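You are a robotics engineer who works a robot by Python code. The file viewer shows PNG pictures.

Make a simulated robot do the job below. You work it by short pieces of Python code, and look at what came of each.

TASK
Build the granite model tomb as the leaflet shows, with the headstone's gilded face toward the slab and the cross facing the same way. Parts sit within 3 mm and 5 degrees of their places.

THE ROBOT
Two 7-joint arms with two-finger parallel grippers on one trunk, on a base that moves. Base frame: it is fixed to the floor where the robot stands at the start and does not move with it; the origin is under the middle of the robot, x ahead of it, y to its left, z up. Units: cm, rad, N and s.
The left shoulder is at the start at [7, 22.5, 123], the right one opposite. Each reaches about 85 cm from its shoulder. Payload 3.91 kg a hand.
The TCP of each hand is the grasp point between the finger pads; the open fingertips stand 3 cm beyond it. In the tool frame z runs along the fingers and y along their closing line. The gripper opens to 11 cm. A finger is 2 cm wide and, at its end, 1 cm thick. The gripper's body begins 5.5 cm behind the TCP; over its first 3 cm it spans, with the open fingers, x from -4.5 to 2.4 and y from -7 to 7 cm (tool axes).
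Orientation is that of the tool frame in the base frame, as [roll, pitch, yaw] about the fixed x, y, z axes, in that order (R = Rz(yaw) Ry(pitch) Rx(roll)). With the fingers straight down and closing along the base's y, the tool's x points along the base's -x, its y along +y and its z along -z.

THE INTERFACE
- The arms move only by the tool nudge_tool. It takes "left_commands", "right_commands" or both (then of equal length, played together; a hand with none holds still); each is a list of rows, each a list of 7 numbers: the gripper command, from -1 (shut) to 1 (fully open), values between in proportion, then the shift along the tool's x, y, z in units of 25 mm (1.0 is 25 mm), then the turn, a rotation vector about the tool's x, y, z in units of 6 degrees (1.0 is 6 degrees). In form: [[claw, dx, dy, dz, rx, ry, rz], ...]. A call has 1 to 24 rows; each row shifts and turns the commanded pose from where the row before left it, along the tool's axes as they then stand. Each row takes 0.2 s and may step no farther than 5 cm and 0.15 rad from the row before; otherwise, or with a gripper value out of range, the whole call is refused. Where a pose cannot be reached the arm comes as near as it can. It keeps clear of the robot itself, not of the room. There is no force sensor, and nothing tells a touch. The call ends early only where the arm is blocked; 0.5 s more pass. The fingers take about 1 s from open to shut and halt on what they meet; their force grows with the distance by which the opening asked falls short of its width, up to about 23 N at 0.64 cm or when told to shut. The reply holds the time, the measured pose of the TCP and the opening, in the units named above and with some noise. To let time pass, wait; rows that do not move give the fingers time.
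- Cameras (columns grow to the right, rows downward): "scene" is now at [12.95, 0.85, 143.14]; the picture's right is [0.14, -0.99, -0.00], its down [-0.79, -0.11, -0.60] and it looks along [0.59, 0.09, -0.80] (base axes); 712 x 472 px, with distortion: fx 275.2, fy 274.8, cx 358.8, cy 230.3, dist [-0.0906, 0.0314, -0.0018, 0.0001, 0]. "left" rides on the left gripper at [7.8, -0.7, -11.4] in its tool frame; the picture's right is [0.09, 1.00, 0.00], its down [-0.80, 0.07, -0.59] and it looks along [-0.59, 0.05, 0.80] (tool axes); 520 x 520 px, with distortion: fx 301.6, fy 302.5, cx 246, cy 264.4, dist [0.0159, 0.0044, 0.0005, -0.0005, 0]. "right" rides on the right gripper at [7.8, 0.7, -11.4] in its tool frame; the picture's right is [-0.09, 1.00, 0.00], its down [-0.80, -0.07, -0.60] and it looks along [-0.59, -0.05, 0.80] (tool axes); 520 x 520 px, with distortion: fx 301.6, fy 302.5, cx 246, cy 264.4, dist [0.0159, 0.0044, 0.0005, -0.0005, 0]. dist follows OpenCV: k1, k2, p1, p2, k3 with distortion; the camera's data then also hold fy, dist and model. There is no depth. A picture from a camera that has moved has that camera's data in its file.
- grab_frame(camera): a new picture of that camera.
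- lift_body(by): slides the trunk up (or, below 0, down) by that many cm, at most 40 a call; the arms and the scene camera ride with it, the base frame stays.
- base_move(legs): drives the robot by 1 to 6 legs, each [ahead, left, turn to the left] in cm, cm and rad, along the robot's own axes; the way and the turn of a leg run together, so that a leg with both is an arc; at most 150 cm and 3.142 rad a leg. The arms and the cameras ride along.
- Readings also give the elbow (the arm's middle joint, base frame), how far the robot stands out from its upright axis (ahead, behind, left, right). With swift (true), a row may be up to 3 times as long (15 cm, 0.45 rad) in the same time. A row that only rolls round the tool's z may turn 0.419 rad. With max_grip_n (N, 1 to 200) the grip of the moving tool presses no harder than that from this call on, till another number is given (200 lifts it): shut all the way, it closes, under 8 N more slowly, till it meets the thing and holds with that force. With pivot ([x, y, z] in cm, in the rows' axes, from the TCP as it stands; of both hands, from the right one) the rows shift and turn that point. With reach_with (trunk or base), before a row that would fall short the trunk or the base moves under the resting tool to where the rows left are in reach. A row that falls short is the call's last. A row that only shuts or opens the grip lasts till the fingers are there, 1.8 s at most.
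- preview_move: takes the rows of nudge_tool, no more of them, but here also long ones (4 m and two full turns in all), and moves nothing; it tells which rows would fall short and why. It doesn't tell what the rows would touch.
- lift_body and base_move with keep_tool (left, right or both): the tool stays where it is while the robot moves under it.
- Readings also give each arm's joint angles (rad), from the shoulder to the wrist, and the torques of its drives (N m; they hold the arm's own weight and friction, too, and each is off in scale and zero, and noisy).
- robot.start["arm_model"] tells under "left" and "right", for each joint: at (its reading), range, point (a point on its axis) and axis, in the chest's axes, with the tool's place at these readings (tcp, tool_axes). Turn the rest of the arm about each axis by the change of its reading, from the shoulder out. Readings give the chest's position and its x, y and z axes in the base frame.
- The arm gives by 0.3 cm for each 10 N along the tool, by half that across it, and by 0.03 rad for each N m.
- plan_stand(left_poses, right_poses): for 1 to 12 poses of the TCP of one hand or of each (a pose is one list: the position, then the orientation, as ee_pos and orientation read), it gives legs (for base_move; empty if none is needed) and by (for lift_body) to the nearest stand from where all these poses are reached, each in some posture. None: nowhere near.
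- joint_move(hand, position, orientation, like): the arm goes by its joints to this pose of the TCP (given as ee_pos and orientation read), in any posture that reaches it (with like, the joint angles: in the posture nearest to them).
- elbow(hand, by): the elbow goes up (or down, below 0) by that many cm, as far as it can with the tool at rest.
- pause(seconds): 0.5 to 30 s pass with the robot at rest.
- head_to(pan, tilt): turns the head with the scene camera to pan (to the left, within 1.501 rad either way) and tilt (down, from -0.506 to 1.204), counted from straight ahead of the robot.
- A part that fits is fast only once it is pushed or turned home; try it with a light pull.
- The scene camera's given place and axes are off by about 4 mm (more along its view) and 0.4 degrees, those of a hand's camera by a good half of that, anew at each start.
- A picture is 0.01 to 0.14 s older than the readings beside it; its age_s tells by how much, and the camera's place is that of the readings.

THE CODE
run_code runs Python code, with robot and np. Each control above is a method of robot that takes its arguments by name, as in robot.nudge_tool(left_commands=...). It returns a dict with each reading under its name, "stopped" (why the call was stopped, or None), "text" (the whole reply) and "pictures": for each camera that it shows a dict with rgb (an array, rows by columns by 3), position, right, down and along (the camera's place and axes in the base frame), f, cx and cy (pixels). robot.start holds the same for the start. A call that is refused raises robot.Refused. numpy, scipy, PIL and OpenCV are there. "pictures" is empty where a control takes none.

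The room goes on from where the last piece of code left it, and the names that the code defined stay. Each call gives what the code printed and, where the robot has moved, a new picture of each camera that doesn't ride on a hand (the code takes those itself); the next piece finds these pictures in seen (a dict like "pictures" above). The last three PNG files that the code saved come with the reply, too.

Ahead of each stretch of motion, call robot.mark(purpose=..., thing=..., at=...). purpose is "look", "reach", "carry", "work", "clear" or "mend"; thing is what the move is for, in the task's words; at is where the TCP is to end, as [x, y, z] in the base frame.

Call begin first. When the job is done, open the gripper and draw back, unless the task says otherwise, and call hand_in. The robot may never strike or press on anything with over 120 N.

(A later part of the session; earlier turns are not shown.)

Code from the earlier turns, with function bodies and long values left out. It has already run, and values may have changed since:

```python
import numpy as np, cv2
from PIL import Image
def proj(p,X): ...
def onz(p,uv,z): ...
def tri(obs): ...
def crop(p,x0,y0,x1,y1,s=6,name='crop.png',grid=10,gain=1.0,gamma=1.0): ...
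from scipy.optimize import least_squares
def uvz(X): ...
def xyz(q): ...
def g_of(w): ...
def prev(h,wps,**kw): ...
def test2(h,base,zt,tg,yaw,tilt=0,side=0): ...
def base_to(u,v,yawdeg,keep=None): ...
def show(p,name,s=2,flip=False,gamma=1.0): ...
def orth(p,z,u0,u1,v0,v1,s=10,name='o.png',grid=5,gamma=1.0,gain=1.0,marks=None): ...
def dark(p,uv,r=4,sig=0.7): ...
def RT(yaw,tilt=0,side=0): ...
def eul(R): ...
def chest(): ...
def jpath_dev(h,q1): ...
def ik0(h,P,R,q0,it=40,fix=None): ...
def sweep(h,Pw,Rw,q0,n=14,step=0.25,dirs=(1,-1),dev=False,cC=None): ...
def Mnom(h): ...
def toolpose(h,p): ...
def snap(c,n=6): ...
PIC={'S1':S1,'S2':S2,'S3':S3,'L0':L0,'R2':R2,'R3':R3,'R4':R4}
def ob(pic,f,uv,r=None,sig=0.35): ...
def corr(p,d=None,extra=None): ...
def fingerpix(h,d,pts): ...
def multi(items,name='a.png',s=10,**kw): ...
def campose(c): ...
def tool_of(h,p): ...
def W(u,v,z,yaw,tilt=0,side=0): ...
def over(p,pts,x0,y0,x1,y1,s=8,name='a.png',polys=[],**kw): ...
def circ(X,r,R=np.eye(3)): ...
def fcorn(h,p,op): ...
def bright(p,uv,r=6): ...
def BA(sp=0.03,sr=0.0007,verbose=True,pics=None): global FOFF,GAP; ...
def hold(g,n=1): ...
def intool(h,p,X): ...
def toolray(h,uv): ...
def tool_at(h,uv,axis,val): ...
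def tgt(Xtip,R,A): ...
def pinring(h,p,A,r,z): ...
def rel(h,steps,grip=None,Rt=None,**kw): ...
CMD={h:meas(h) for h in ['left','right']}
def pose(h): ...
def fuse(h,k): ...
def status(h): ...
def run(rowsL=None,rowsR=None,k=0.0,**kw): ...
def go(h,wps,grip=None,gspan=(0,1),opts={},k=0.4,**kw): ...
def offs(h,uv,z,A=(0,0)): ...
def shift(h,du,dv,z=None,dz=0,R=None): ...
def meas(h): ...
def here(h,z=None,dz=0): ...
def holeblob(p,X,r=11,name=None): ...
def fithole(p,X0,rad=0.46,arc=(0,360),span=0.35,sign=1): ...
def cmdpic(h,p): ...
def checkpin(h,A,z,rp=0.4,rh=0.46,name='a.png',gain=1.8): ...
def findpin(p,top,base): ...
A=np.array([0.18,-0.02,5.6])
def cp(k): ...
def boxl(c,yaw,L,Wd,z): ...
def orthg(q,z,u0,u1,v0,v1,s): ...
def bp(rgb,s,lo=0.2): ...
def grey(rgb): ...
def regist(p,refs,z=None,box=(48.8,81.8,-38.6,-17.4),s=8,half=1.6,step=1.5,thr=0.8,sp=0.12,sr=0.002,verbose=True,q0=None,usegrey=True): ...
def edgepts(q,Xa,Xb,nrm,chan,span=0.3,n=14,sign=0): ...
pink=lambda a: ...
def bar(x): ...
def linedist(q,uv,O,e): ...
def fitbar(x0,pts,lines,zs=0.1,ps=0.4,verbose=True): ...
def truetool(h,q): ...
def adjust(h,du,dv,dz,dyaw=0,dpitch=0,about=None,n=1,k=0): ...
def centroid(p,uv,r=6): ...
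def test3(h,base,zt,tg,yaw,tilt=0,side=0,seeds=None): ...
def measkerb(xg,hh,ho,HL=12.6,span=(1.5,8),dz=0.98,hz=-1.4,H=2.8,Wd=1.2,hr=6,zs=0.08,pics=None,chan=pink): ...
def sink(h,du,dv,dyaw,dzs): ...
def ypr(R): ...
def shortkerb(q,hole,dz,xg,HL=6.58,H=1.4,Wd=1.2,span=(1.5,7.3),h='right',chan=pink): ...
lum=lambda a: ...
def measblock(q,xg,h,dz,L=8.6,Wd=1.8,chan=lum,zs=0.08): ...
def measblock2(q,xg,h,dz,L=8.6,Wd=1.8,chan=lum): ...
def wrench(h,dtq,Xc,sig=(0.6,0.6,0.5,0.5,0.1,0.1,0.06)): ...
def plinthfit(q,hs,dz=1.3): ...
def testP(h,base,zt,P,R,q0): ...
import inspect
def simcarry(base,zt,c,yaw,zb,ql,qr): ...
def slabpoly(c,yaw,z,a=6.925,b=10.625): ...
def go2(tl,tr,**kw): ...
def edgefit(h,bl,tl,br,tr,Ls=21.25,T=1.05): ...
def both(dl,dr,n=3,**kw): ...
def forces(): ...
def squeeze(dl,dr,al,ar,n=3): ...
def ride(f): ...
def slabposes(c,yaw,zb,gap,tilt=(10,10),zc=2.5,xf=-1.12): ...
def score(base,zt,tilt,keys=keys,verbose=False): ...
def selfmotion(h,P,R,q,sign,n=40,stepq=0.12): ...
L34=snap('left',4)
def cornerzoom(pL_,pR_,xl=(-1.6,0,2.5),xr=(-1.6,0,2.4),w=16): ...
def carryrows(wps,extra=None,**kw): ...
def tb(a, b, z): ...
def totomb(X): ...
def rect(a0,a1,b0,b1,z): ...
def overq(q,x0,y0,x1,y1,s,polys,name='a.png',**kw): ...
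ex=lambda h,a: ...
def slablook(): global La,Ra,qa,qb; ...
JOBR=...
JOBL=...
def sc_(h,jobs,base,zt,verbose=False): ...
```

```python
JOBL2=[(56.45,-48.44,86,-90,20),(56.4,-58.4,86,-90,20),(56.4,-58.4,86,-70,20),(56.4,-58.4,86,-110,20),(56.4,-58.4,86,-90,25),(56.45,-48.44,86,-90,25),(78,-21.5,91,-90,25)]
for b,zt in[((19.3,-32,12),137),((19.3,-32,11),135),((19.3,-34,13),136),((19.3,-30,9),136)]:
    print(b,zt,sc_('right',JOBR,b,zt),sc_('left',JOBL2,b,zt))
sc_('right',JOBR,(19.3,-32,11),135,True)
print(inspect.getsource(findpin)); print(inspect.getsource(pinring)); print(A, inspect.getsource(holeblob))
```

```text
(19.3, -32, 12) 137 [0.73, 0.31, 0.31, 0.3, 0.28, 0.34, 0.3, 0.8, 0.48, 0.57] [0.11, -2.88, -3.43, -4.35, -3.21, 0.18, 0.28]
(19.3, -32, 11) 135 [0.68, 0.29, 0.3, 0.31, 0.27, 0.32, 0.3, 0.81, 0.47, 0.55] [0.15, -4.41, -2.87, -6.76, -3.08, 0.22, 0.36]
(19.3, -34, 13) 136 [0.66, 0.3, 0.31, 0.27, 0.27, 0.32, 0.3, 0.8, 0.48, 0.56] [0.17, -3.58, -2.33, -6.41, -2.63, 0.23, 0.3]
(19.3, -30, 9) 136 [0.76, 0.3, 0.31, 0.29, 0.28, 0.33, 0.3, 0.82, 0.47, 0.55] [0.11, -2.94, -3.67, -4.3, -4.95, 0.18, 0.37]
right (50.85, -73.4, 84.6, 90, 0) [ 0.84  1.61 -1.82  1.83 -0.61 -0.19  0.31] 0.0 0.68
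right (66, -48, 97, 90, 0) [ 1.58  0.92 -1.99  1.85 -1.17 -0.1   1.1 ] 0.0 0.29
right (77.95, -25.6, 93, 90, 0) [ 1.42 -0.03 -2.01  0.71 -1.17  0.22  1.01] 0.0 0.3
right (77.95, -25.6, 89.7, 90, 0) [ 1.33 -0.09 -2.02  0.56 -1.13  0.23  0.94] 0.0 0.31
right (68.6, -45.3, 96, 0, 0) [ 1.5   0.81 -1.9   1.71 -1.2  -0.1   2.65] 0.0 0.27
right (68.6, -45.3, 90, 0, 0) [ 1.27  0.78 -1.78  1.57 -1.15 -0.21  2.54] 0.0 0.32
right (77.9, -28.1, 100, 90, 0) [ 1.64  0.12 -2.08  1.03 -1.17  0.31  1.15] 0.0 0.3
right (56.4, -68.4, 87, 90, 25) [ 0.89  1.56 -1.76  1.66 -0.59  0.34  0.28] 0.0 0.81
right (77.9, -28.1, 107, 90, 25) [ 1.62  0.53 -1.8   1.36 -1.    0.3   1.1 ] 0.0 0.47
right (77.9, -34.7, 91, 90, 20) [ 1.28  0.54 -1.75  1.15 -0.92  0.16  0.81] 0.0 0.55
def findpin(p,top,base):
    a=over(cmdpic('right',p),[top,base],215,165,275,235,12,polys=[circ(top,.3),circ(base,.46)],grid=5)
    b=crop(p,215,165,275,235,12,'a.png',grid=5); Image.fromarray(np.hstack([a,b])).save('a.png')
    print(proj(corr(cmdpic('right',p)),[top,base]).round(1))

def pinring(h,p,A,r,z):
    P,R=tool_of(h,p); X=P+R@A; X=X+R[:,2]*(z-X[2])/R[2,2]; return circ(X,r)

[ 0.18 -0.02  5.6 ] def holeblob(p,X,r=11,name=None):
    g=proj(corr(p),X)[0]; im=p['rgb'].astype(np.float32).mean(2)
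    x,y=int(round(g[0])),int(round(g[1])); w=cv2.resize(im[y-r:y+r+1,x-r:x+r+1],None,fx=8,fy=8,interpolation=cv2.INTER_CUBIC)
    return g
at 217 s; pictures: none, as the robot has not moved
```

```python
robot.mark(purpose='clear',thing='slab',at=xyz([65.3,-38,97]).round(1).tolist())
r=go2([shift('left',0,0.7,dz=0.8),shift('left',0,1.2,dz=4)],[shift('right',0,-0.7,dz=0.8),shift('right',0,-1.2,dz=4)],vmax=2,acc=0.8,blend=0.6)
r=ride(lambda: robot.lift_body(by=5.5))
robot.mark(purpose='reach',thing='first steel dowel',at=xyz([50.85,-68.35,84.6]).round(1).tolist())
r=base_to(19.3,-30.5,11,keep='right')
for h in('left','right'): CMD[h]=meas(h); status(h)
print(chest()[0])
L40=snap('left',5); R56=snap('right',5); S11=snap('scene',5); PIC['L40']=L40; PIC['R56']=R56; PIC['S11']=S11
show(L40,'l.png'); show(R56,'r.png')
prev('right',[W(56,-58,96,90,3),W(50.85,-68.35,91,90),W(50.85,-68.35,87.3,90)])
```

```text
left cmd [ 65.46 -18.37  91.3 ] [-90.54  -0.12 -13.3 ] meas-cmd [-0.   -0.11 -0.09] [ 0.05  0.04 -0.15] open 8.02 q [1.57, 0.68, -2.08, 1.26, -0.99, 0.36, 0.37] tq [19.5, 0.1, 6.8, -1.7, 0.1, 0.4, 0.2] t 218.2
right cmd [ 65.32 -38.06  91.36] [89.46  0.11 12.2 ] meas-cmd [ 0.03  0.1  -0.06] [-0.18  0.16 -0.12] open 7.97 q [1.31, 0.16, -1.66, 1.3, -1.16, -0.18, 1.36] tq [19.4, -1.2, 7.7, 2.2, 0.3, 0.2, -0.0] t 218.2
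left cmd [ 65.42 -18.37  96.95] [-90.54  -0.12 -13.3 ] meas-cmd [ 0.11 -0.04 -0.36] [ 0.09  0.09 -0.19] open 8.02 q [1.57, 0.67, -2.08, 1.26, -0.99, 0.37, 0.37] tq [19.0, 0.2, 7.0, -0.1, -0.1, 0.3, 0.2] t 219.4
right cmd [ 65.29 -38.06  97.01] [89.46  0.11 12.2 ] meas-cmd [ 0.2   0.1  -0.28] [-0.19  0.11 -0.14] open 7.97 q [1.3, 0.16, -1.66, 1.29, -1.15, -0.18, 1.36] tq [19.3, -1.9, 7.9, 2.4, 0.3, 0.2, 0.0] t 219.4
None
base [ 19.5 -29.2   0. ] 10.9 None t 225.4
left cmd [68.27  5.33 96.77] [-94.8   -1.01 -13.45] meas-cmd [0. 0. 0.] [0. 0. 0.] open 8.02 q [1.57, 0.67, -2.08, 1.26, -0.99, 0.37, 0.37] tq [19.8, -0.1, 7.2, -1.2, 0.0, 0.4, 0.3] t 225.4
right cmd [ 65.08 -36.91  96.83] [89.71  0.07 12.02] meas-cmd [0. 0. 0.] [0. 0. 0.] open 7.97 q [1.3, 0.89, -1.7, 1.85, -1.09, -0.17, 1.08] tq [14.5, 1.4, 7.6, 2.9, 0.4, 0.1, 0.0] t 225.4
[ 29.2  -19.59 136.78]
12 every row is in reach
at 225 s; pictures: scene, l.png, r.png
```

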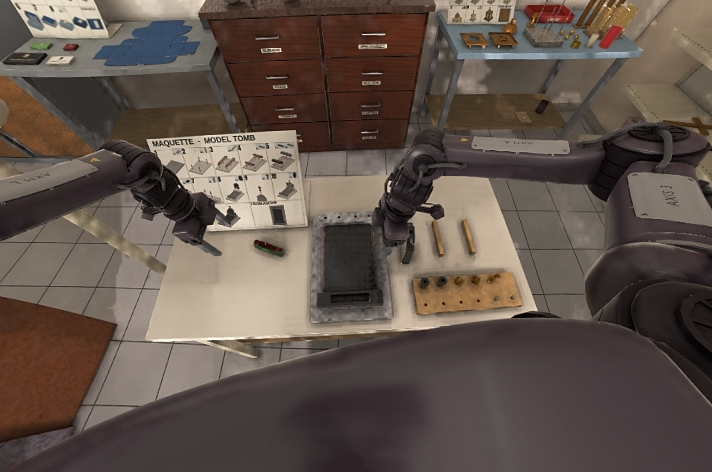

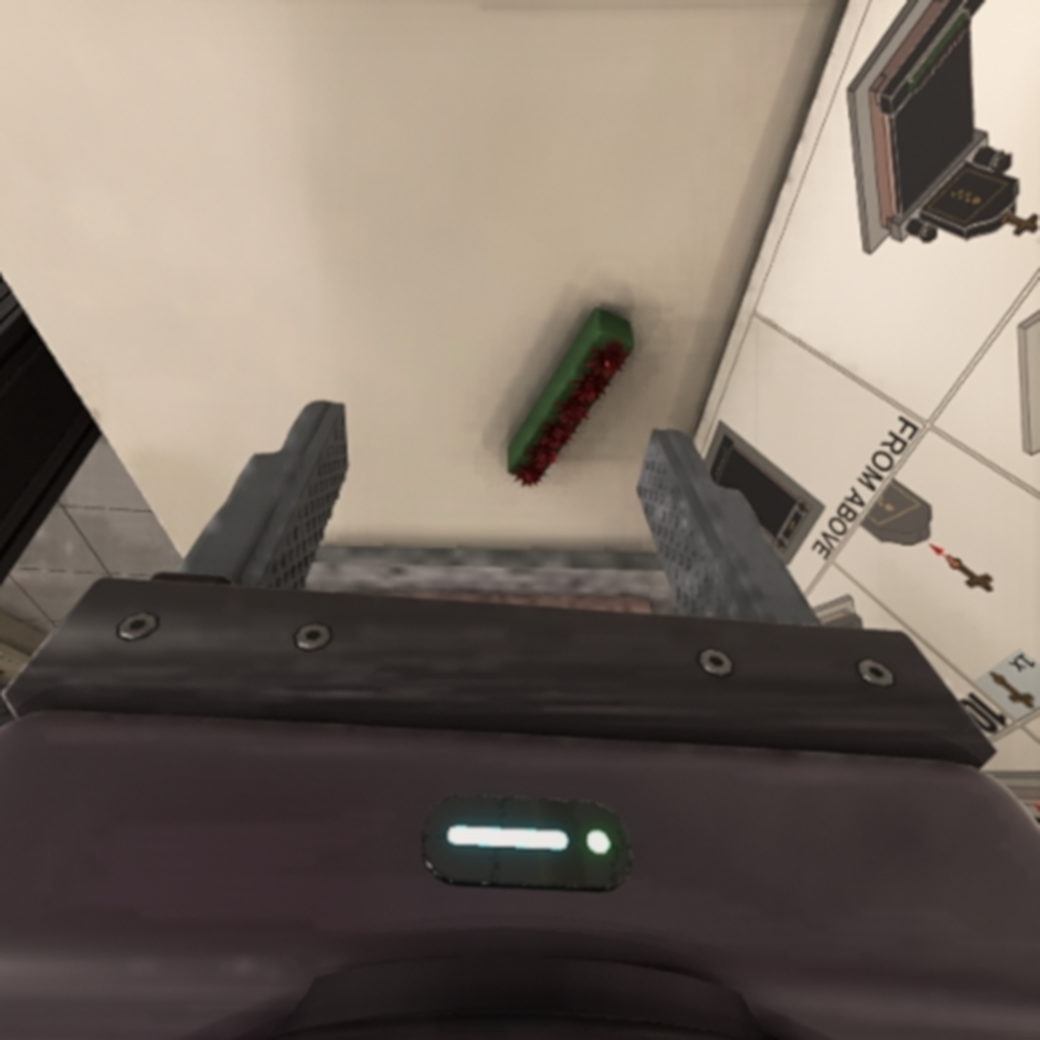

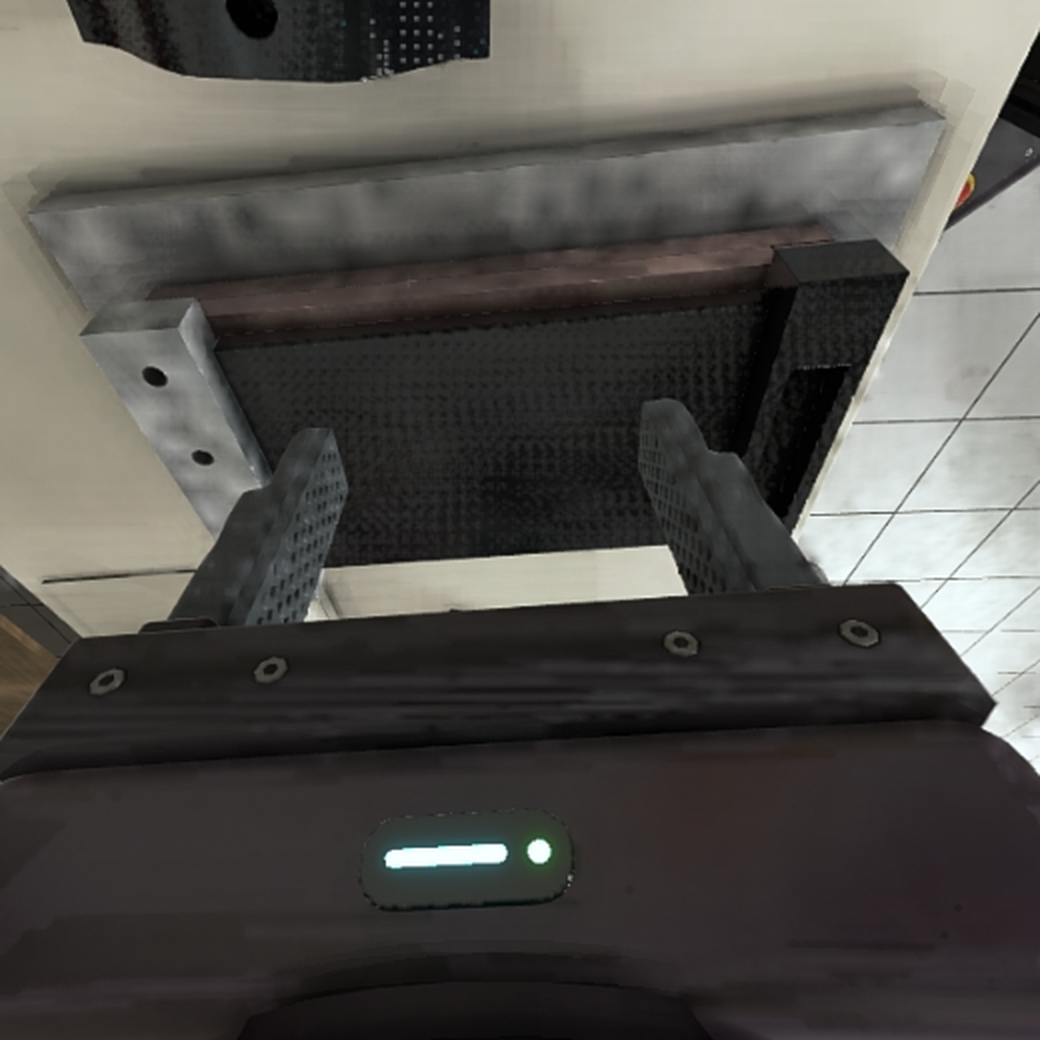

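```python
r=go('right',[W(55,-58,96,90,3),W(50.85,-68.35,91.5,90),W(50.85,-68.35,86.8,90)],grip=g_of(2.2),gspan=(0,0.6))
R57=snap('right',5); PIC['R57']=R57
def showat(h,p,X,polys,w=24,hh=28,s=12,gain=1.4,name='a.png'):
    p=cmdpic(h,p); c=proj(corr(p),X)[0].astype(int)
    a=crop(p,c[0]-w,c[1]-hh,c[0]+w,c[1]+hh,s,name,grid=5,gain=gain); b=over(p,[],c[0]-w,c[1]-hh,c[0]+w,c[1]+hh,s,name,polys=polys,grid=5,gain=gain)
    Image.fromarray(np.hstack([a,b])).save(name)
def under(h,z,A=(0,0)):
    P,R=CMD[h]; X=P+R@np.array([A[0],A[1],0]); return X+R[:,2]*(z-X[2])/R[2,2]
showat('right',R57,under('right',82),[circ(under('right',81.44),0.45),circ(under('right',82.65),0.3)])
show(R57,'b.png')
```

```text
right cmd [ 50.85 -68.35  86.8 ] [90. -0.  0.] meas-cmd [0.11 0.1  0.05] [-0.09  0.06  0.11] open 2.19 q [0.97, 1.61, -1.92, 1.9, -0.64, -0.25, 0.36] tq [4.9, 6.0, 4.8, 2.1, -0.1, 0.1, 0.0] t 229.1
at 229 s; pictures: scene, a.png, b.png
```

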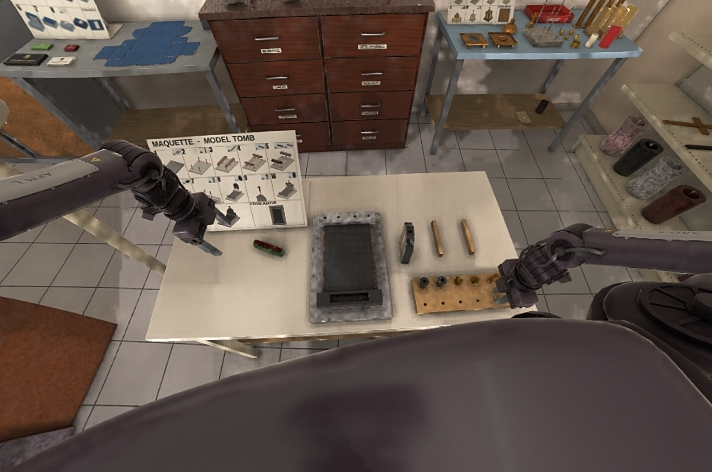

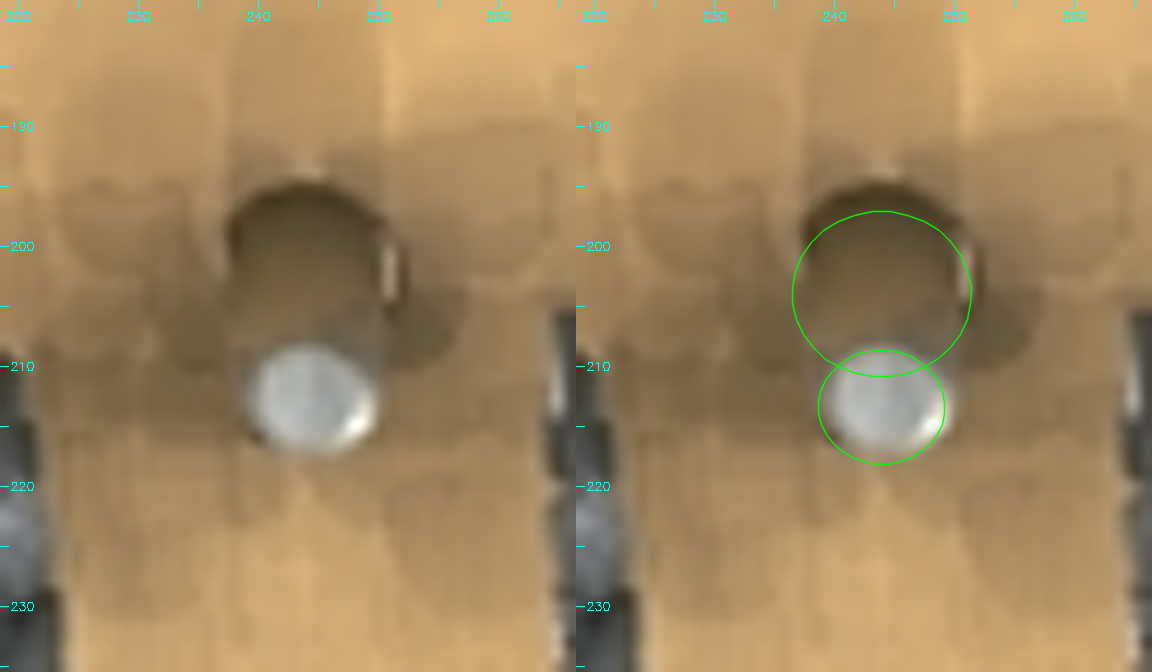

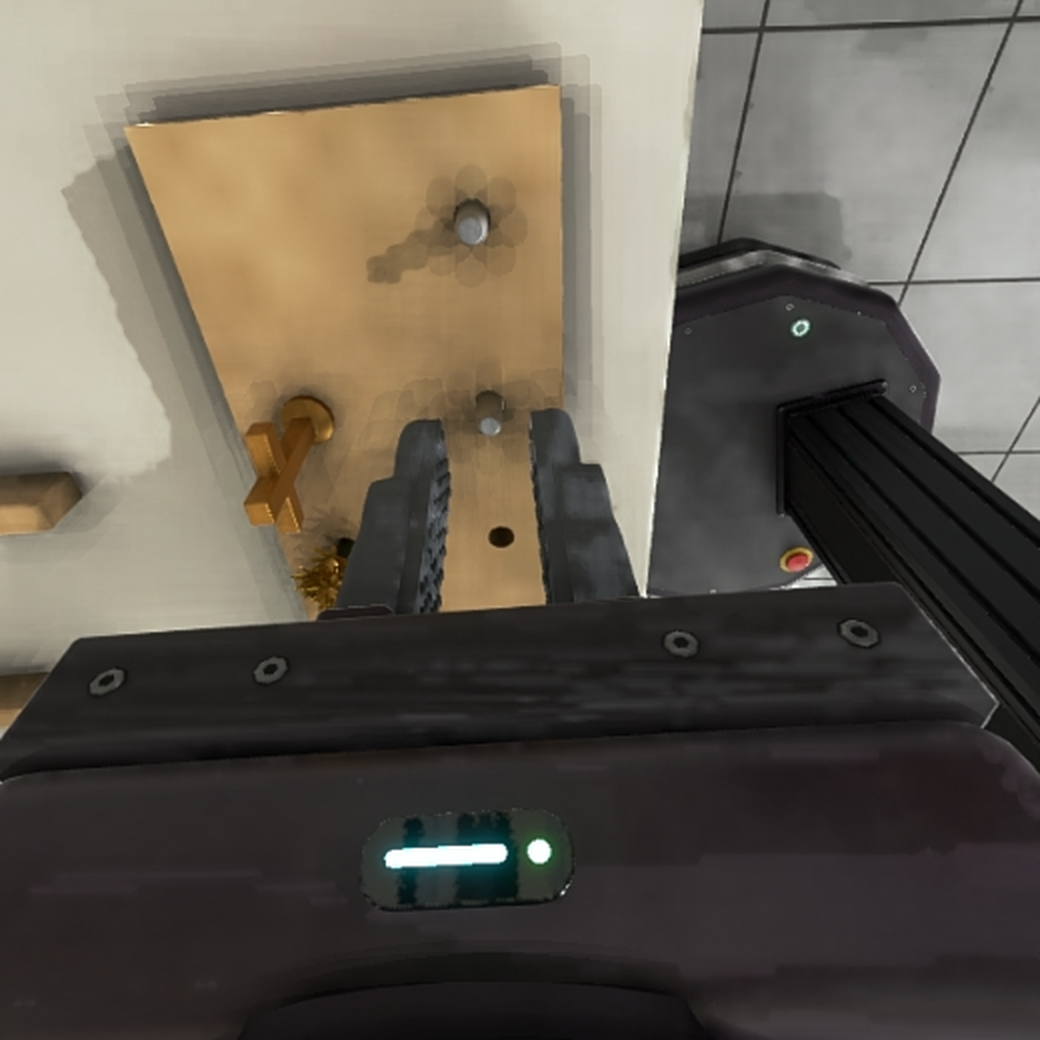

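```python
pc=cmdpic('right',R57)
uvh,Xh,rr_,s_=fithole(pc,xyz([50.8,-63.5,81.44]),0.45); print(uvh,uvz(Xh).round(2),rr_)
multi([(R57,235,110,16,16),(R57,250,268,16,16)],'a.png',s=14,grid=5,gain=1.4)
for px in[(244.3,201.3),(235.6,106.3)]: print(uvz(onz(corr(pc),[px],81.44)[0]).round(2))
B_=onz(corr(pc),[(244.3,201.3)],81.44)[0]
so=least_squares(lambda z:proj(corr(pc),B_+[0,0,z[0]])[0]-(244.6,212.8),[1.0]); print(so.x,so.fun)
print(uvz(tri([(cp('R23'),(236.5,112.8)),(corr(R57),(244.6,212.8))])[0]))
```

```text
[250.18660235 268.17581535] [ 50.91 -63.44  81.44] 0.43
[ 50.86 -68.48  81.44]
[ 50.82 -73.57  81.44]
[1.48288783] [-0.28124847  0.00045232]
[ 50.8919544  -68.37435362  82.83586952]
at 229 s; pictures: a.png
```

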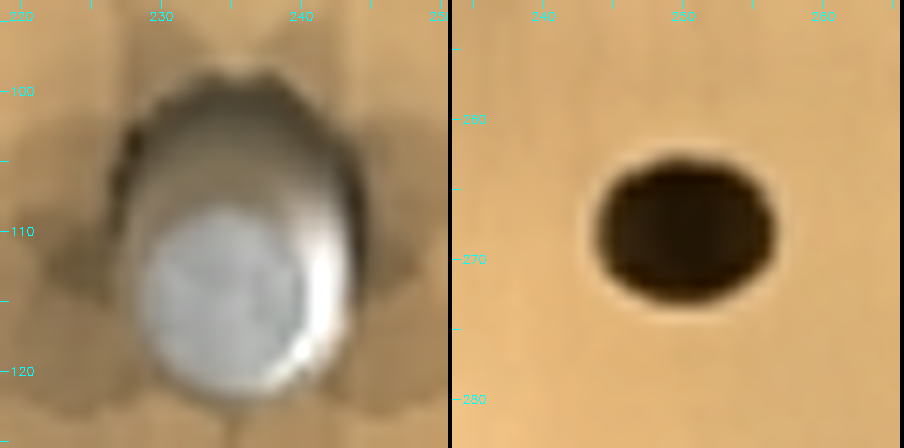

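```python
r=go('right',[shift('right',0.0,-0.1,z=84.8)],grip=g_of(1.6),vmax=1.0,acc=0.6,k=0)
r=run(rowsR=hold(-1))
R58=snap('right',4)
robot.mark(purpose='carry',thing='first steel dowel',at=xyz([77.95,-25.6,89.8]).round(1).tolist())
multi([(R58,244,222,24,30)],'a.png',s=12,grid=5,gain=1.8)
```

```text
right cmd [ 50.9  -68.41  84.8 ] [89.96  0.02  0.04] meas-cmd [-0.01 -0.15 -0.08] [-0.07 -0.19  0.11] open 1.58 q [0.93, 1.55, -1.94, 1.84, -0.59, -0.23, 0.36] tq [5.0, 7.3, 4.4, 2.8, -0.0, -0.0, -0.0] t 230.1
right cmd [ 50.9  -68.41  84.8 ] [89.96  0.02  0.04] meas-cmd [-0.02 -0.09 -0.05] [-0.07 -0.29  0.18] open 0.67 q [0.94, 1.55, -1.94, 1.84, -0.59, -0.23, 0.36] tq [5.2, 6.4, 4.3, 2.3, 0.0, 0.1, 0.0] t 230.9
at 231 s; pictures: scene, a.png
```

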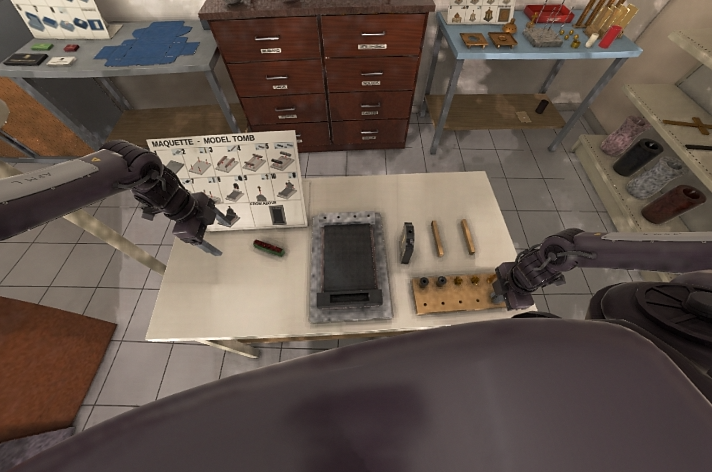

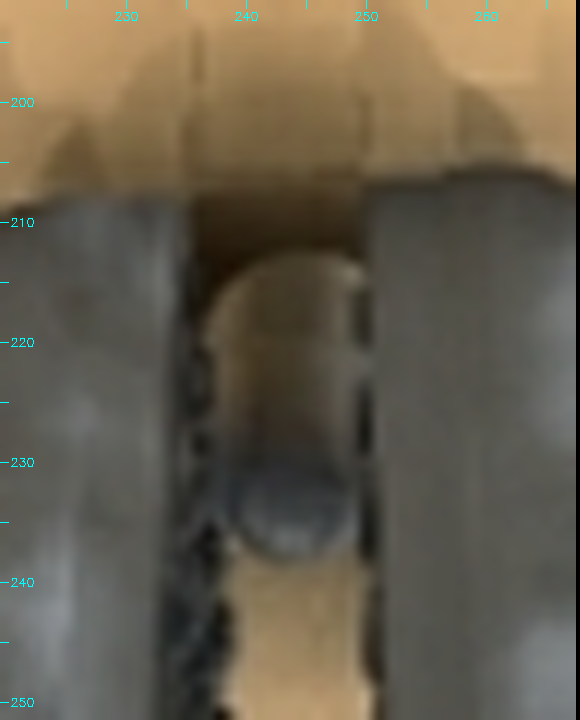

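```python
print(tool_at('right',(244.5,212.3),2,3.3).round(2), tool_at('right',(243.8,233.3),2,1.87).round(2))
r=go('right',[here('right',88.5),W(52,-65,93,90),W(63,-42,97.5,90),W(77.9,-25.6,95.5,90),W(77.9,-25.6,92.6,90)])
R59=snap('right',5); PIC['R59']=R59
showat('right',R59,under('right',87.5),[circ(under('right',86.48),0.44)],hh=32,gain=1.3); show(R59,'b.png')
```

```text
[0.51 0.08 3.3 ] [ 0.07 -0.    1.87]
right cmd [ 77.9 -25.6  92.6] [90. -0.  0.] meas-cmd [0.06 0.03 0.07] [-0.13  0.07 -0.16] open 0.67 q [1.33, 0.1, -1.8, 0.78, -1.22, 0.0, 0.9] tq [21.0, -0.8, 5.6, 1.1, -0.1, 0.0, 0.0] t 235.5
at 235 s; pictures: scene, a.png, b.png
```

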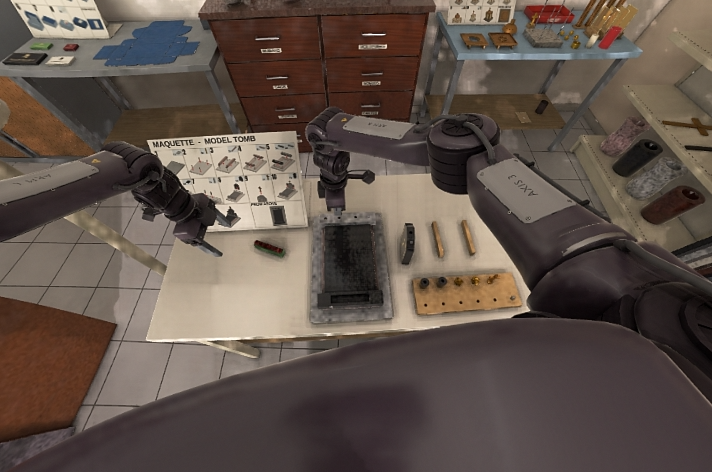

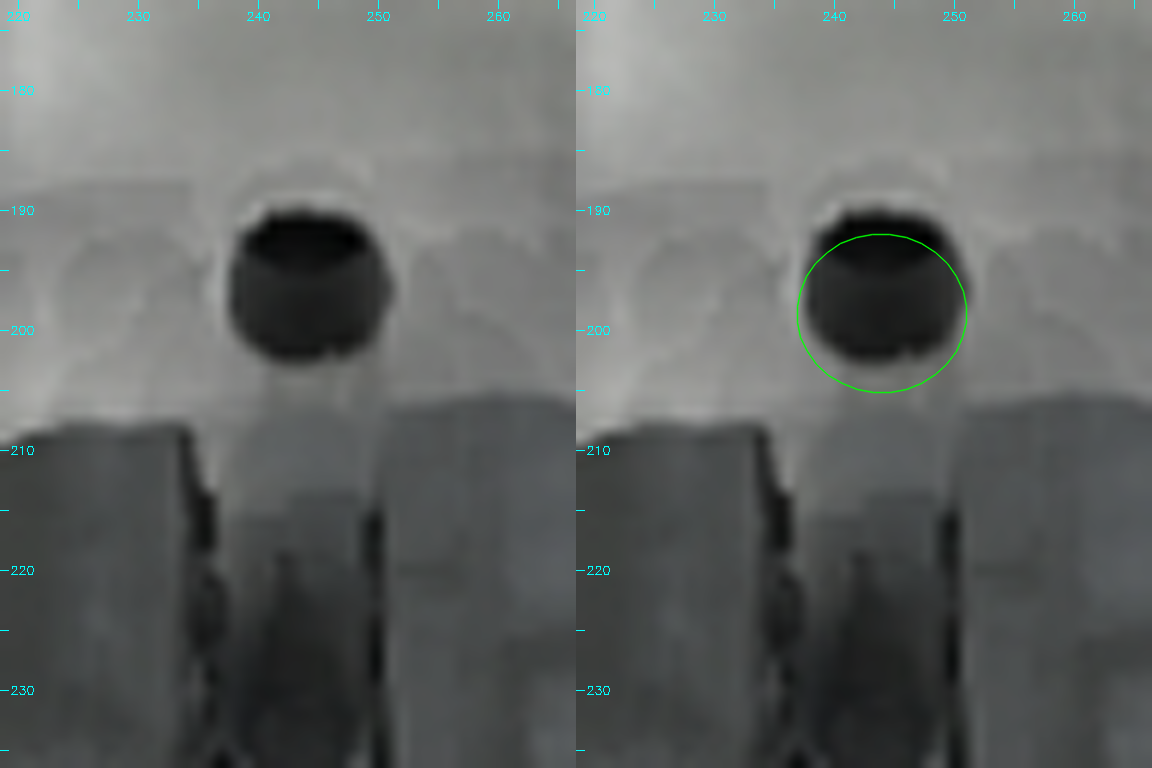

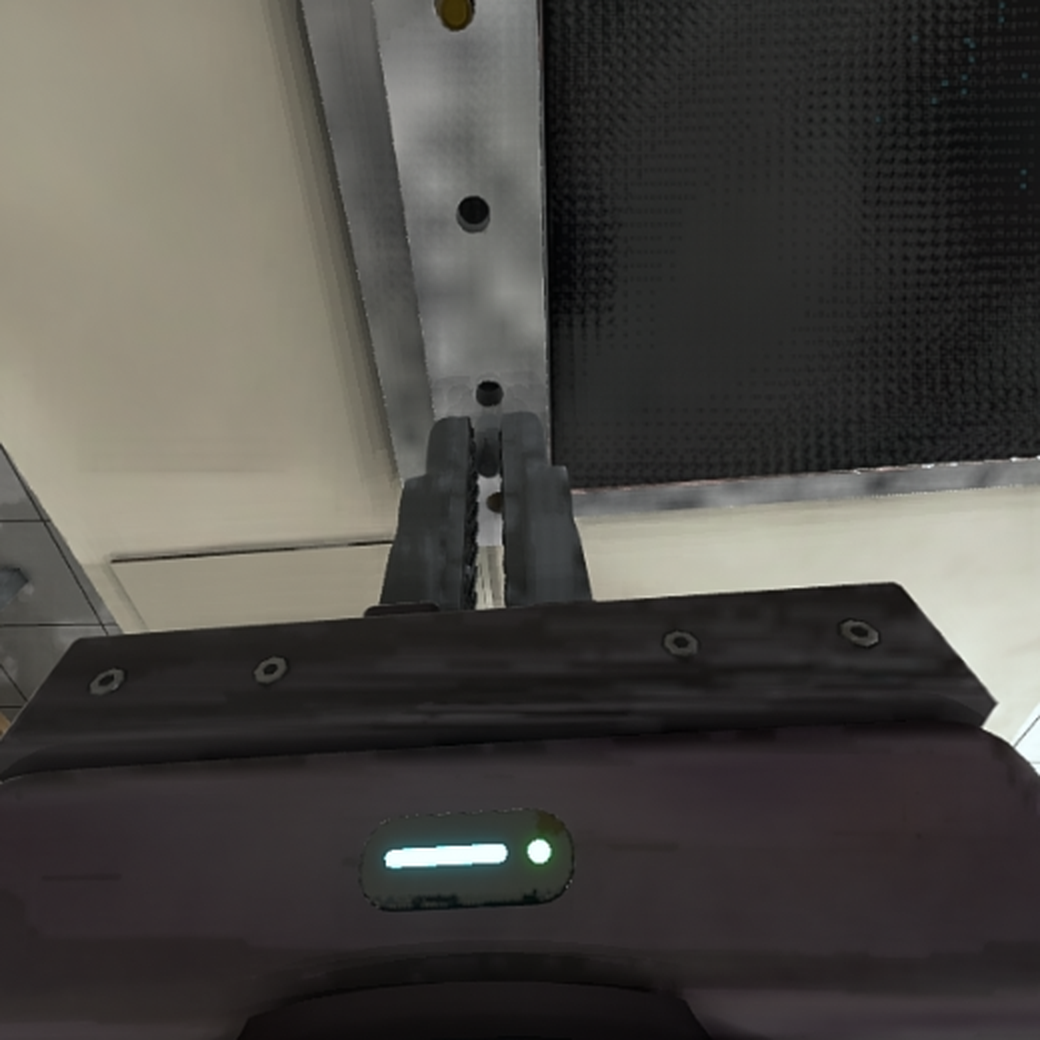

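```python
pc=cmdpic('right',R59); H=[]
for X in[(77.9,-25.7,86.48),(77.9,-30.75,86.48),(77.9,-34.8,86.48)]:
    uvh,Xh,rr_,s_=fithole(pc,xyz(X),0.43); H.append(uvh); print(uvh.round(1),uvz(Xh).round(2),rr_)
print('dowel end',tool_at('right',(244,206.5),0,0.37).round(2))
AD=(0.07,0.0); d=offs('right',H[0],86.48,AD); print(d)
r=go('right',[shift('right',d[0],d[1],z=91.3)],vmax=0.8,acc=0.5,k=0)
R60=snap('right',4)
showat('right',R60,under('right',87.2),[circ(under('right',86.48,AD),0.44)],w=18,hh=20,s=16,gain=1.6)
pc=cmdpic('right',R60); uv2,X2,rr_,s_=fithole(pc,xyz([77.9,-30.7,86.48]),0.43); print(uvz(X2).round(2),'axis',uvz(under('right',86.48,AD)).round(2))
```

```text
[244.2 196.6] [ 77.9  -25.73  86.48] 0.41
[236.1 107.1] [ 77.86 -30.69  86.48] 0.43
[227.4   2.8] [ 77.8  -34.73  86.48] 0.41
dowel end [0.37 0.04 4.29]
[-0.02756091 -0.06532047]
right cmd [ 77.9  -25.65  91.3 ] [89.95  0.03 -0.06] meas-cmd [-0.08  0.03 -0.07] [-0.01 -0.02 -0.15] open 0.67 q [1.3, 0.08, -1.81, 0.73, -1.19, 0.0, 0.88] tq [21.2, -0.7, 5.3, 1.2, 0.1, -0.0, 0.1] t 236.5
[ 77.84 -30.71  86.48] axis [ 77.9  -25.73  86.48]
at 236 s; pictures: scene, a.png
```

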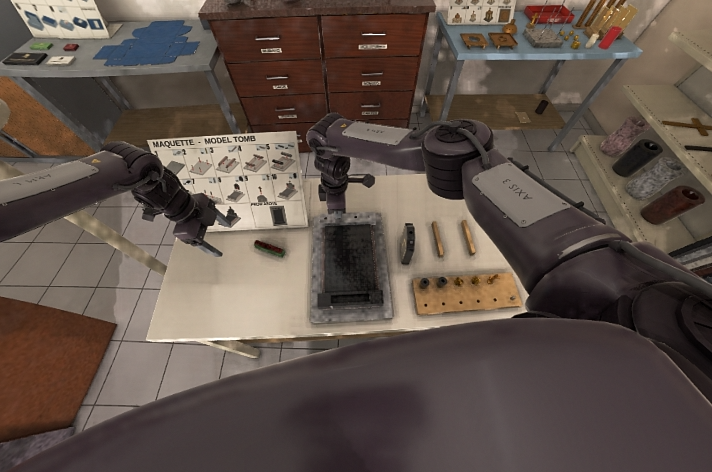

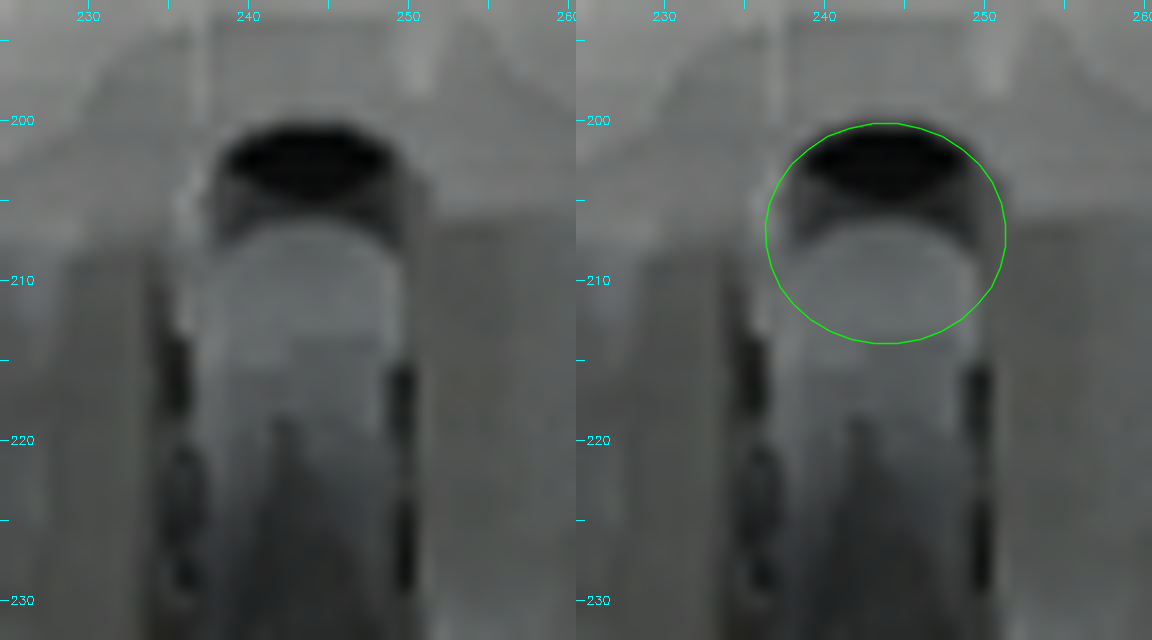

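```python
r=sink('right',0,0,0,[0.35,0.7,1.05,1.4,1.65,1.85])
R61=snap('right',4); showat('right',R61,under('right',87.0),[circ(under('right',86.48,AD),0.44)],w=18,hh=22,s=16,gain=2.0)
pc=cmdpic('right',R61); uv2,X2,rr_,s_=fithole(pc,xyz([77.85,-30.7,86.48]),0.43); print(uvz(X2).round(2),rr_)
```

```text
right cmd [ 77.9  -25.65  89.45] [89.95  0.03 -0.06] meas-cmd [-0.1   0.14  0.27] [-0.07  0.07 -0.08] open 0.67 q [1.27, 0.04, -1.83, 0.65, -1.16, 0.02, 0.85] tq [16.3, -1.3, 3.1, 1.1, 0.4, 0.1, -0.0] t 237.9
[ 77.86 -30.74  86.48] 0.43
at 238 s; pictures: scene, a.png
```

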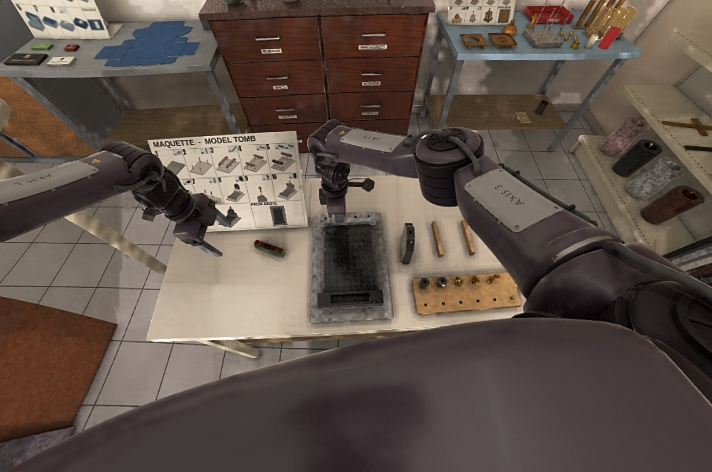

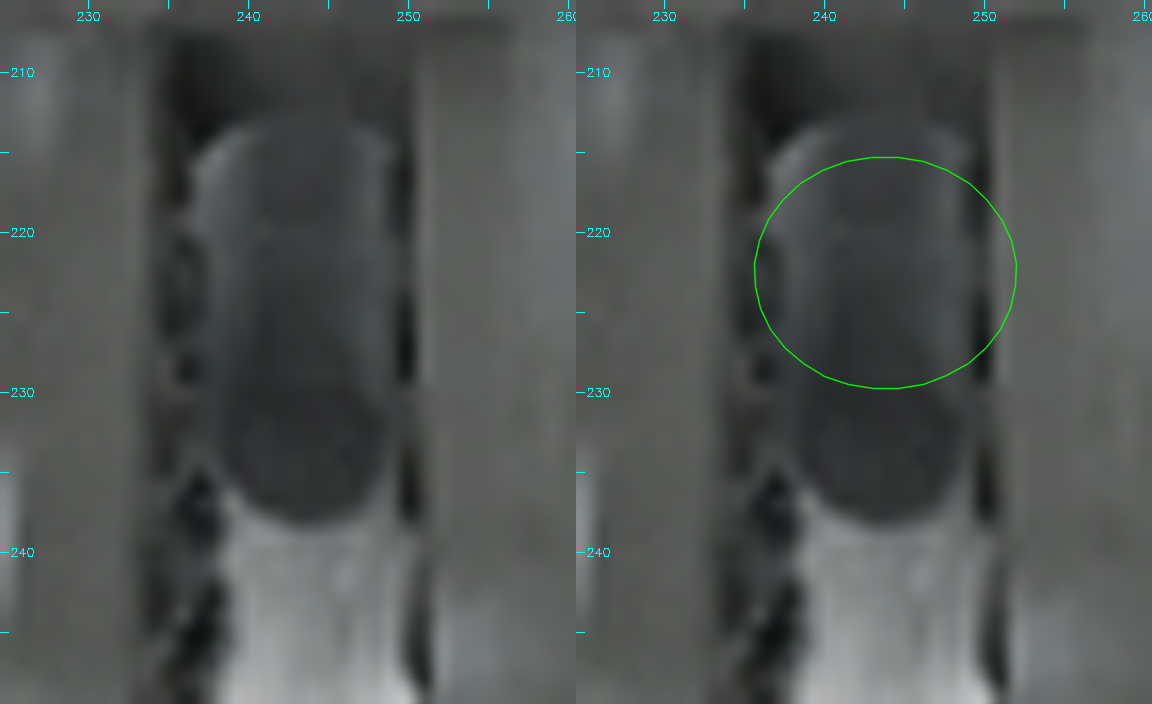

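```python
robot.mark(purpose='clear',thing='first steel dowel',at=xyz([77.9,-25.6,93]).round(1).tolist())
r=rel('right',[(0,0,0.2),(0,0,0),(0,0,0)],grip=g_of(2.2))
robot.mark(purpose='reach',thing='second steel dowel',at=xyz([50.85,-73.5,84.8]).round(1).tolist())
r=go('right',[here('right',94),W(63,-43,97,90),W(50.87,-73.5,92,90),W(50.87,-73.5,86.8,90)])
R62=snap('right',5); PIC['R62']=R62
showat('right',R62,under('right',82),[circ(under('right',81.44),0.45),circ(under('right',82.9),0.3)])
S12=snap('scene',4); crop(S12,300,200,400,240,12,'b.png',gain=1.3)
pc=cmdpic('right',R62); uvh,Xh,rr_,s_=fithole(pc,xyz([50.85,-68.5,81.44]),0.43); print(uvh,uvz(Xh).round(2),rr_)
```

```text
right cmd [ 77.9  -25.65  89.65] [89.95  0.03 -0.06] meas-cmd [ 0.05  0.09 -0.2 ] [-0.08 -0.02 -0.17] open 2.22 q [1.27, 0.04, -1.83, 0.65, -1.16, 0.02, 0.85] tq [20.6, -0.8, 4.6, 1.0, -0.1, 0.0, 0.0] t 238.6
right cmd [ 50.87 -73.5   86.8 ] [90. -0.  0.] meas-cmd [ 0.22 -0.08 -0.28] [-0.03 -0.03 -0.06] open 2.22 q [1.05, 1.66, -2.0, 1.8, -0.63, -0.14, 0.24] tq [4.4, 5.8, 4.8, 1.7, -0.1, -0.0, 0.1] t 243.6
[254.13891329 272.91607999] [ 50.72 -68.33  81.44] 0.43
at 244 s; pictures: scene, a.png, b.png
```

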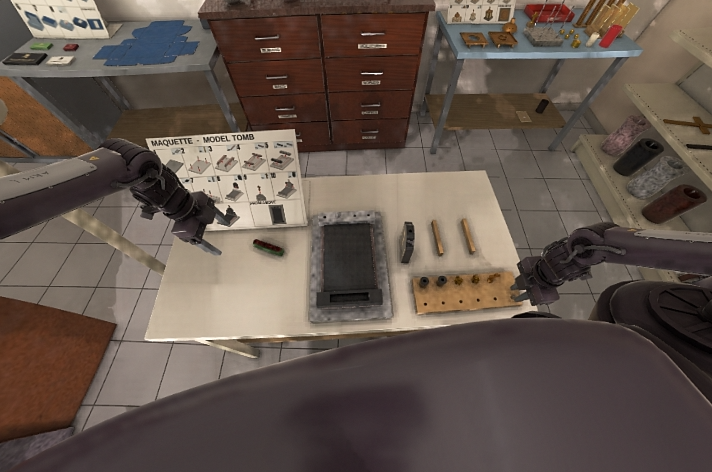

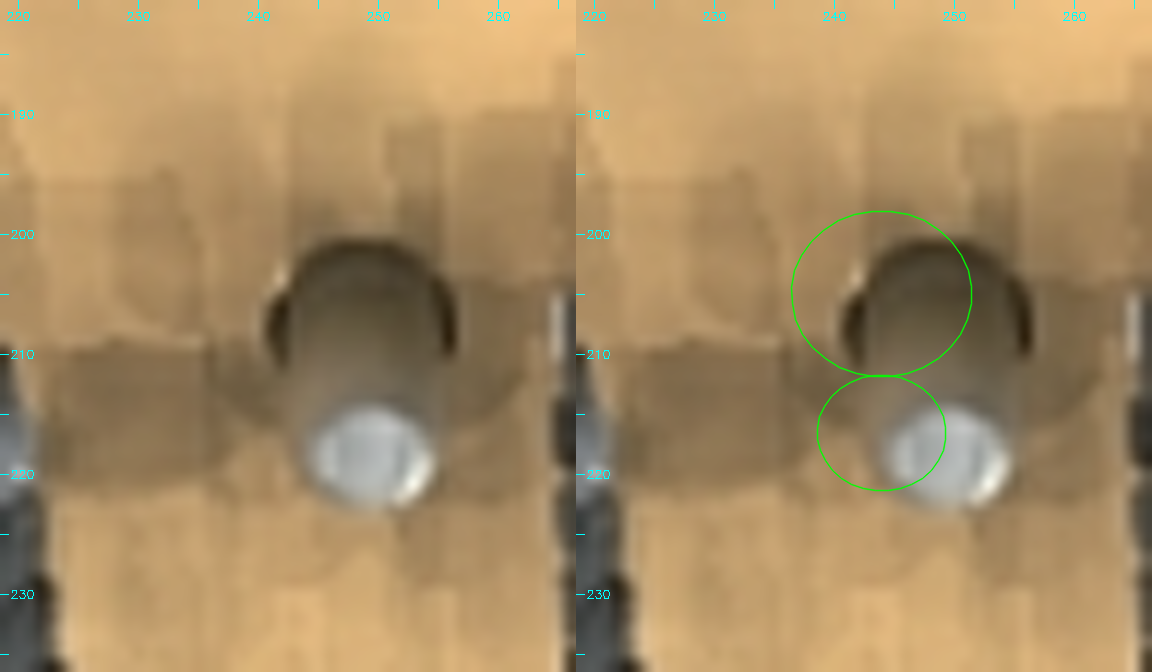

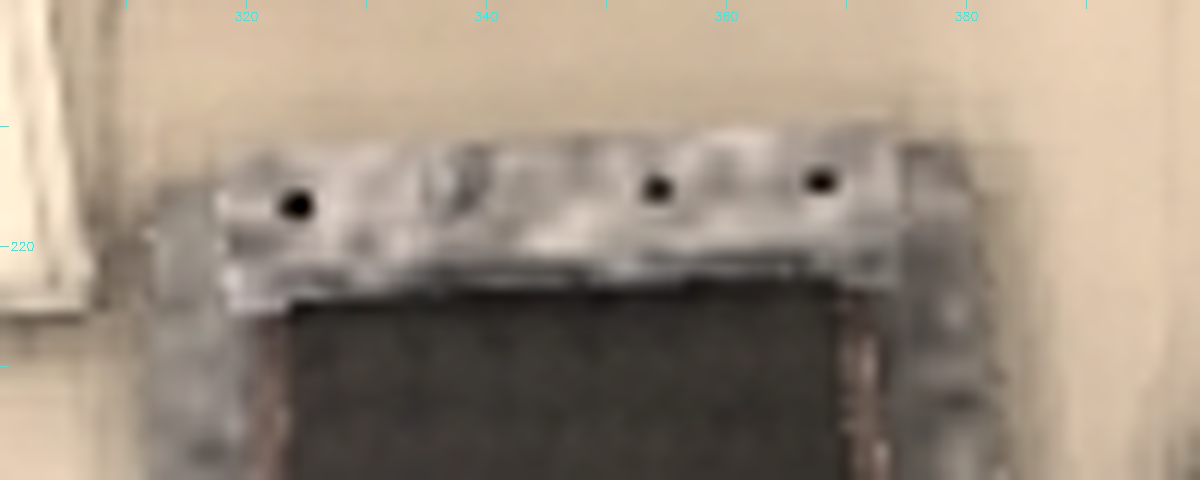

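```python
B_=onz(corr(pc),[(248.8,207.2)],81.44)[0]; sp_=np.linalg.norm(Xh-B_); hz=(pc['position'][2]-81.44)*(5.0/sp_-1); print(uvz(B_).round(2),sp_,hz,uvz(CMD['right'][0]))
dzc=float(np.clip((hz-0.17)/2,-0.25,0.25))
d=offs('right',(248.9,207.2),81.44-dzc); print(d,dzc)
r=go('right',[shift('right',d[0],d[1],dz=-0.8),shift('right',d[0],d[1],z=84.78-dzc)],grip=g_of(1.6),vmax=1.0,acc=0.6,k=0,blend=0.4)
r=run(rowsR=hold(-1))
R63=snap('right',4)
multi([(R58,244,222,24,30),(R63,244,222,24,30)],'a.png',s=12,grid=5,gain=1.8)
```

```text
[ 50.68 -73.37  81.44] 5.038409004945713 -0.12667526421438852 [ 50.95946632 -73.53182651  86.68760959]
[-0.28864423  0.09381499] -0.14833763210719425
right cmd [ 50.67 -73.44  84.93] [89.99 -0.01 -0.02] meas-cmd [ 0.11 -0.12 -0.04] [ 0.   -0.2   0.18] open 1.56 q [1.02, 1.62, -2.02, 1.75, -0.57, -0.13, 0.25] tq [4.4, 7.1, 4.6, 1.6, -0.1, 0.1, -0.0] t 244.8
right cmd [ 50.67 -73.44  84.93] [89.99 -0.01 -0.02] meas-cmd [ 0.16 -0.1  -0.02] [ 0.   -0.12  0.21] open 0.68 q [1.02, 1.62, -2.02, 1.75, -0.57, -0.13, 0.25] tq [2.8, 7.2, 3.4, 1.9, -0.4, 0.1, -0.1] t 246.1
at 246 s; pictures: scene, a.png
```

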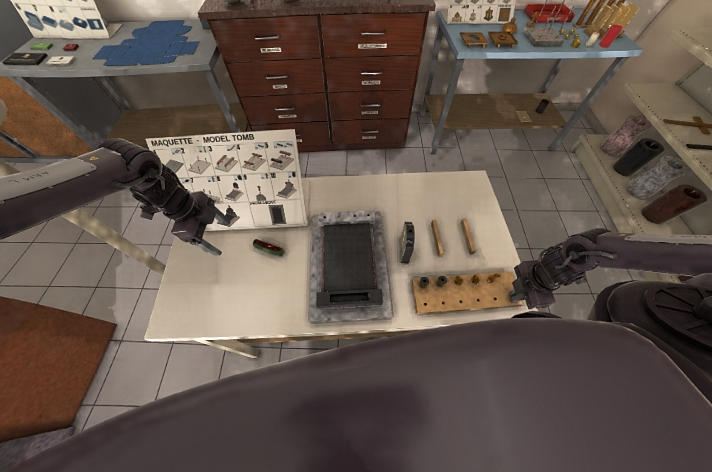

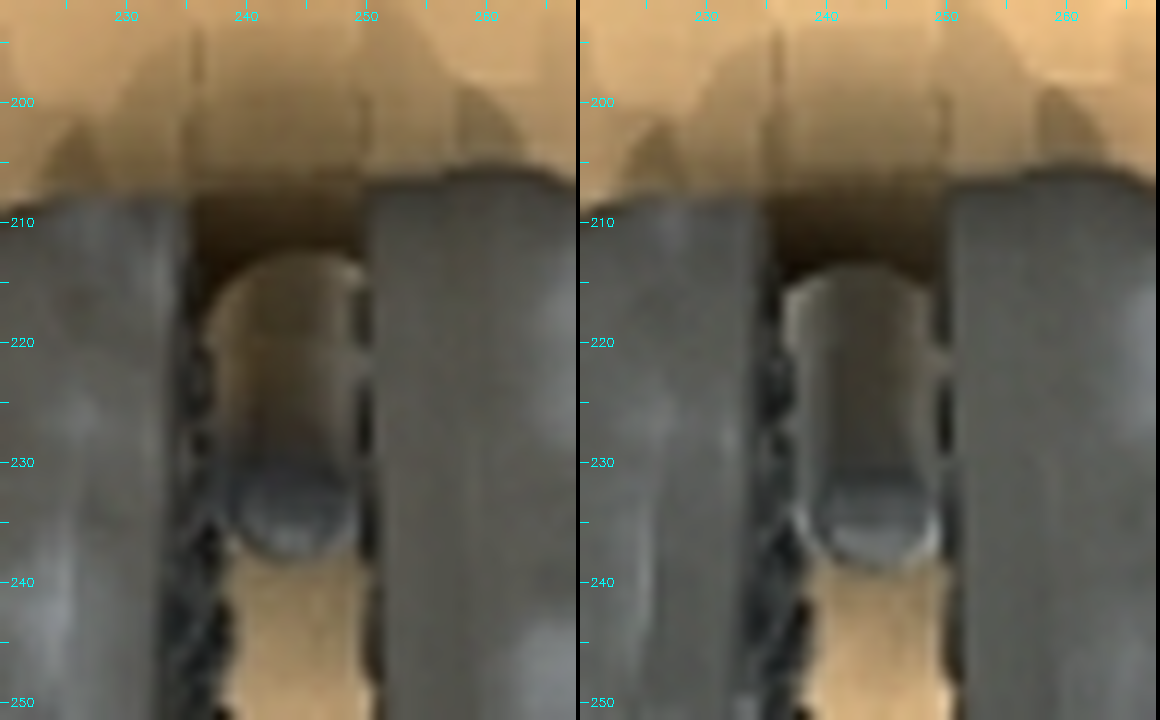

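```python
robot.mark(purpose='carry',thing='second steel dowel',at=xyz([77.85,-30.6,89.7]).round(1).tolist())
r=go('right',[shift('right',0.08,-0.03,z=88.5),W(52,-70,93,90),W(64,-47,98,90),W(77.86,-30.62,96,90),W(77.86,-30.62,92.3,90)])
R64=snap('right',5); PIC['R64']=R64
showat('right',R64,under('right',87.5),[circ(under('right',86.48),0.44)],hh=32,gain=1.3); show(R64,'b.png')
pc=cmdpic('right',R64); H=[]
for X in[(77.86,-30.7,86.48),(77.8,-34.75,86.48)]:
    uvh,Xh,rr_,s_=fithole(pc,xyz(X),0.43); H.append(uvh); print(uvh.round(1),uvz(Xh).round(2),rr_)
```

```text
right cmd [ 77.86 -30.62  92.3 ] [90. -0.  0.] meas-cmd [-0.03  0.02  0.16] [-0.08  0.15 -0.02] open 0.68 q [1.32, 0.28, -1.75, 0.96, -1.22, -0.06, 0.88] tq [20.6, -0.2, 6.3, 1.6, -0.0, 0.0, 0.1] t 250.9
[243.  198.6] [ 77.9  -30.74  86.48] 0.43
[236.7 126.9] [ 77.85 -34.82  86.48] 0.43
at 251 s; pictures: scene, a.png, b.png
```

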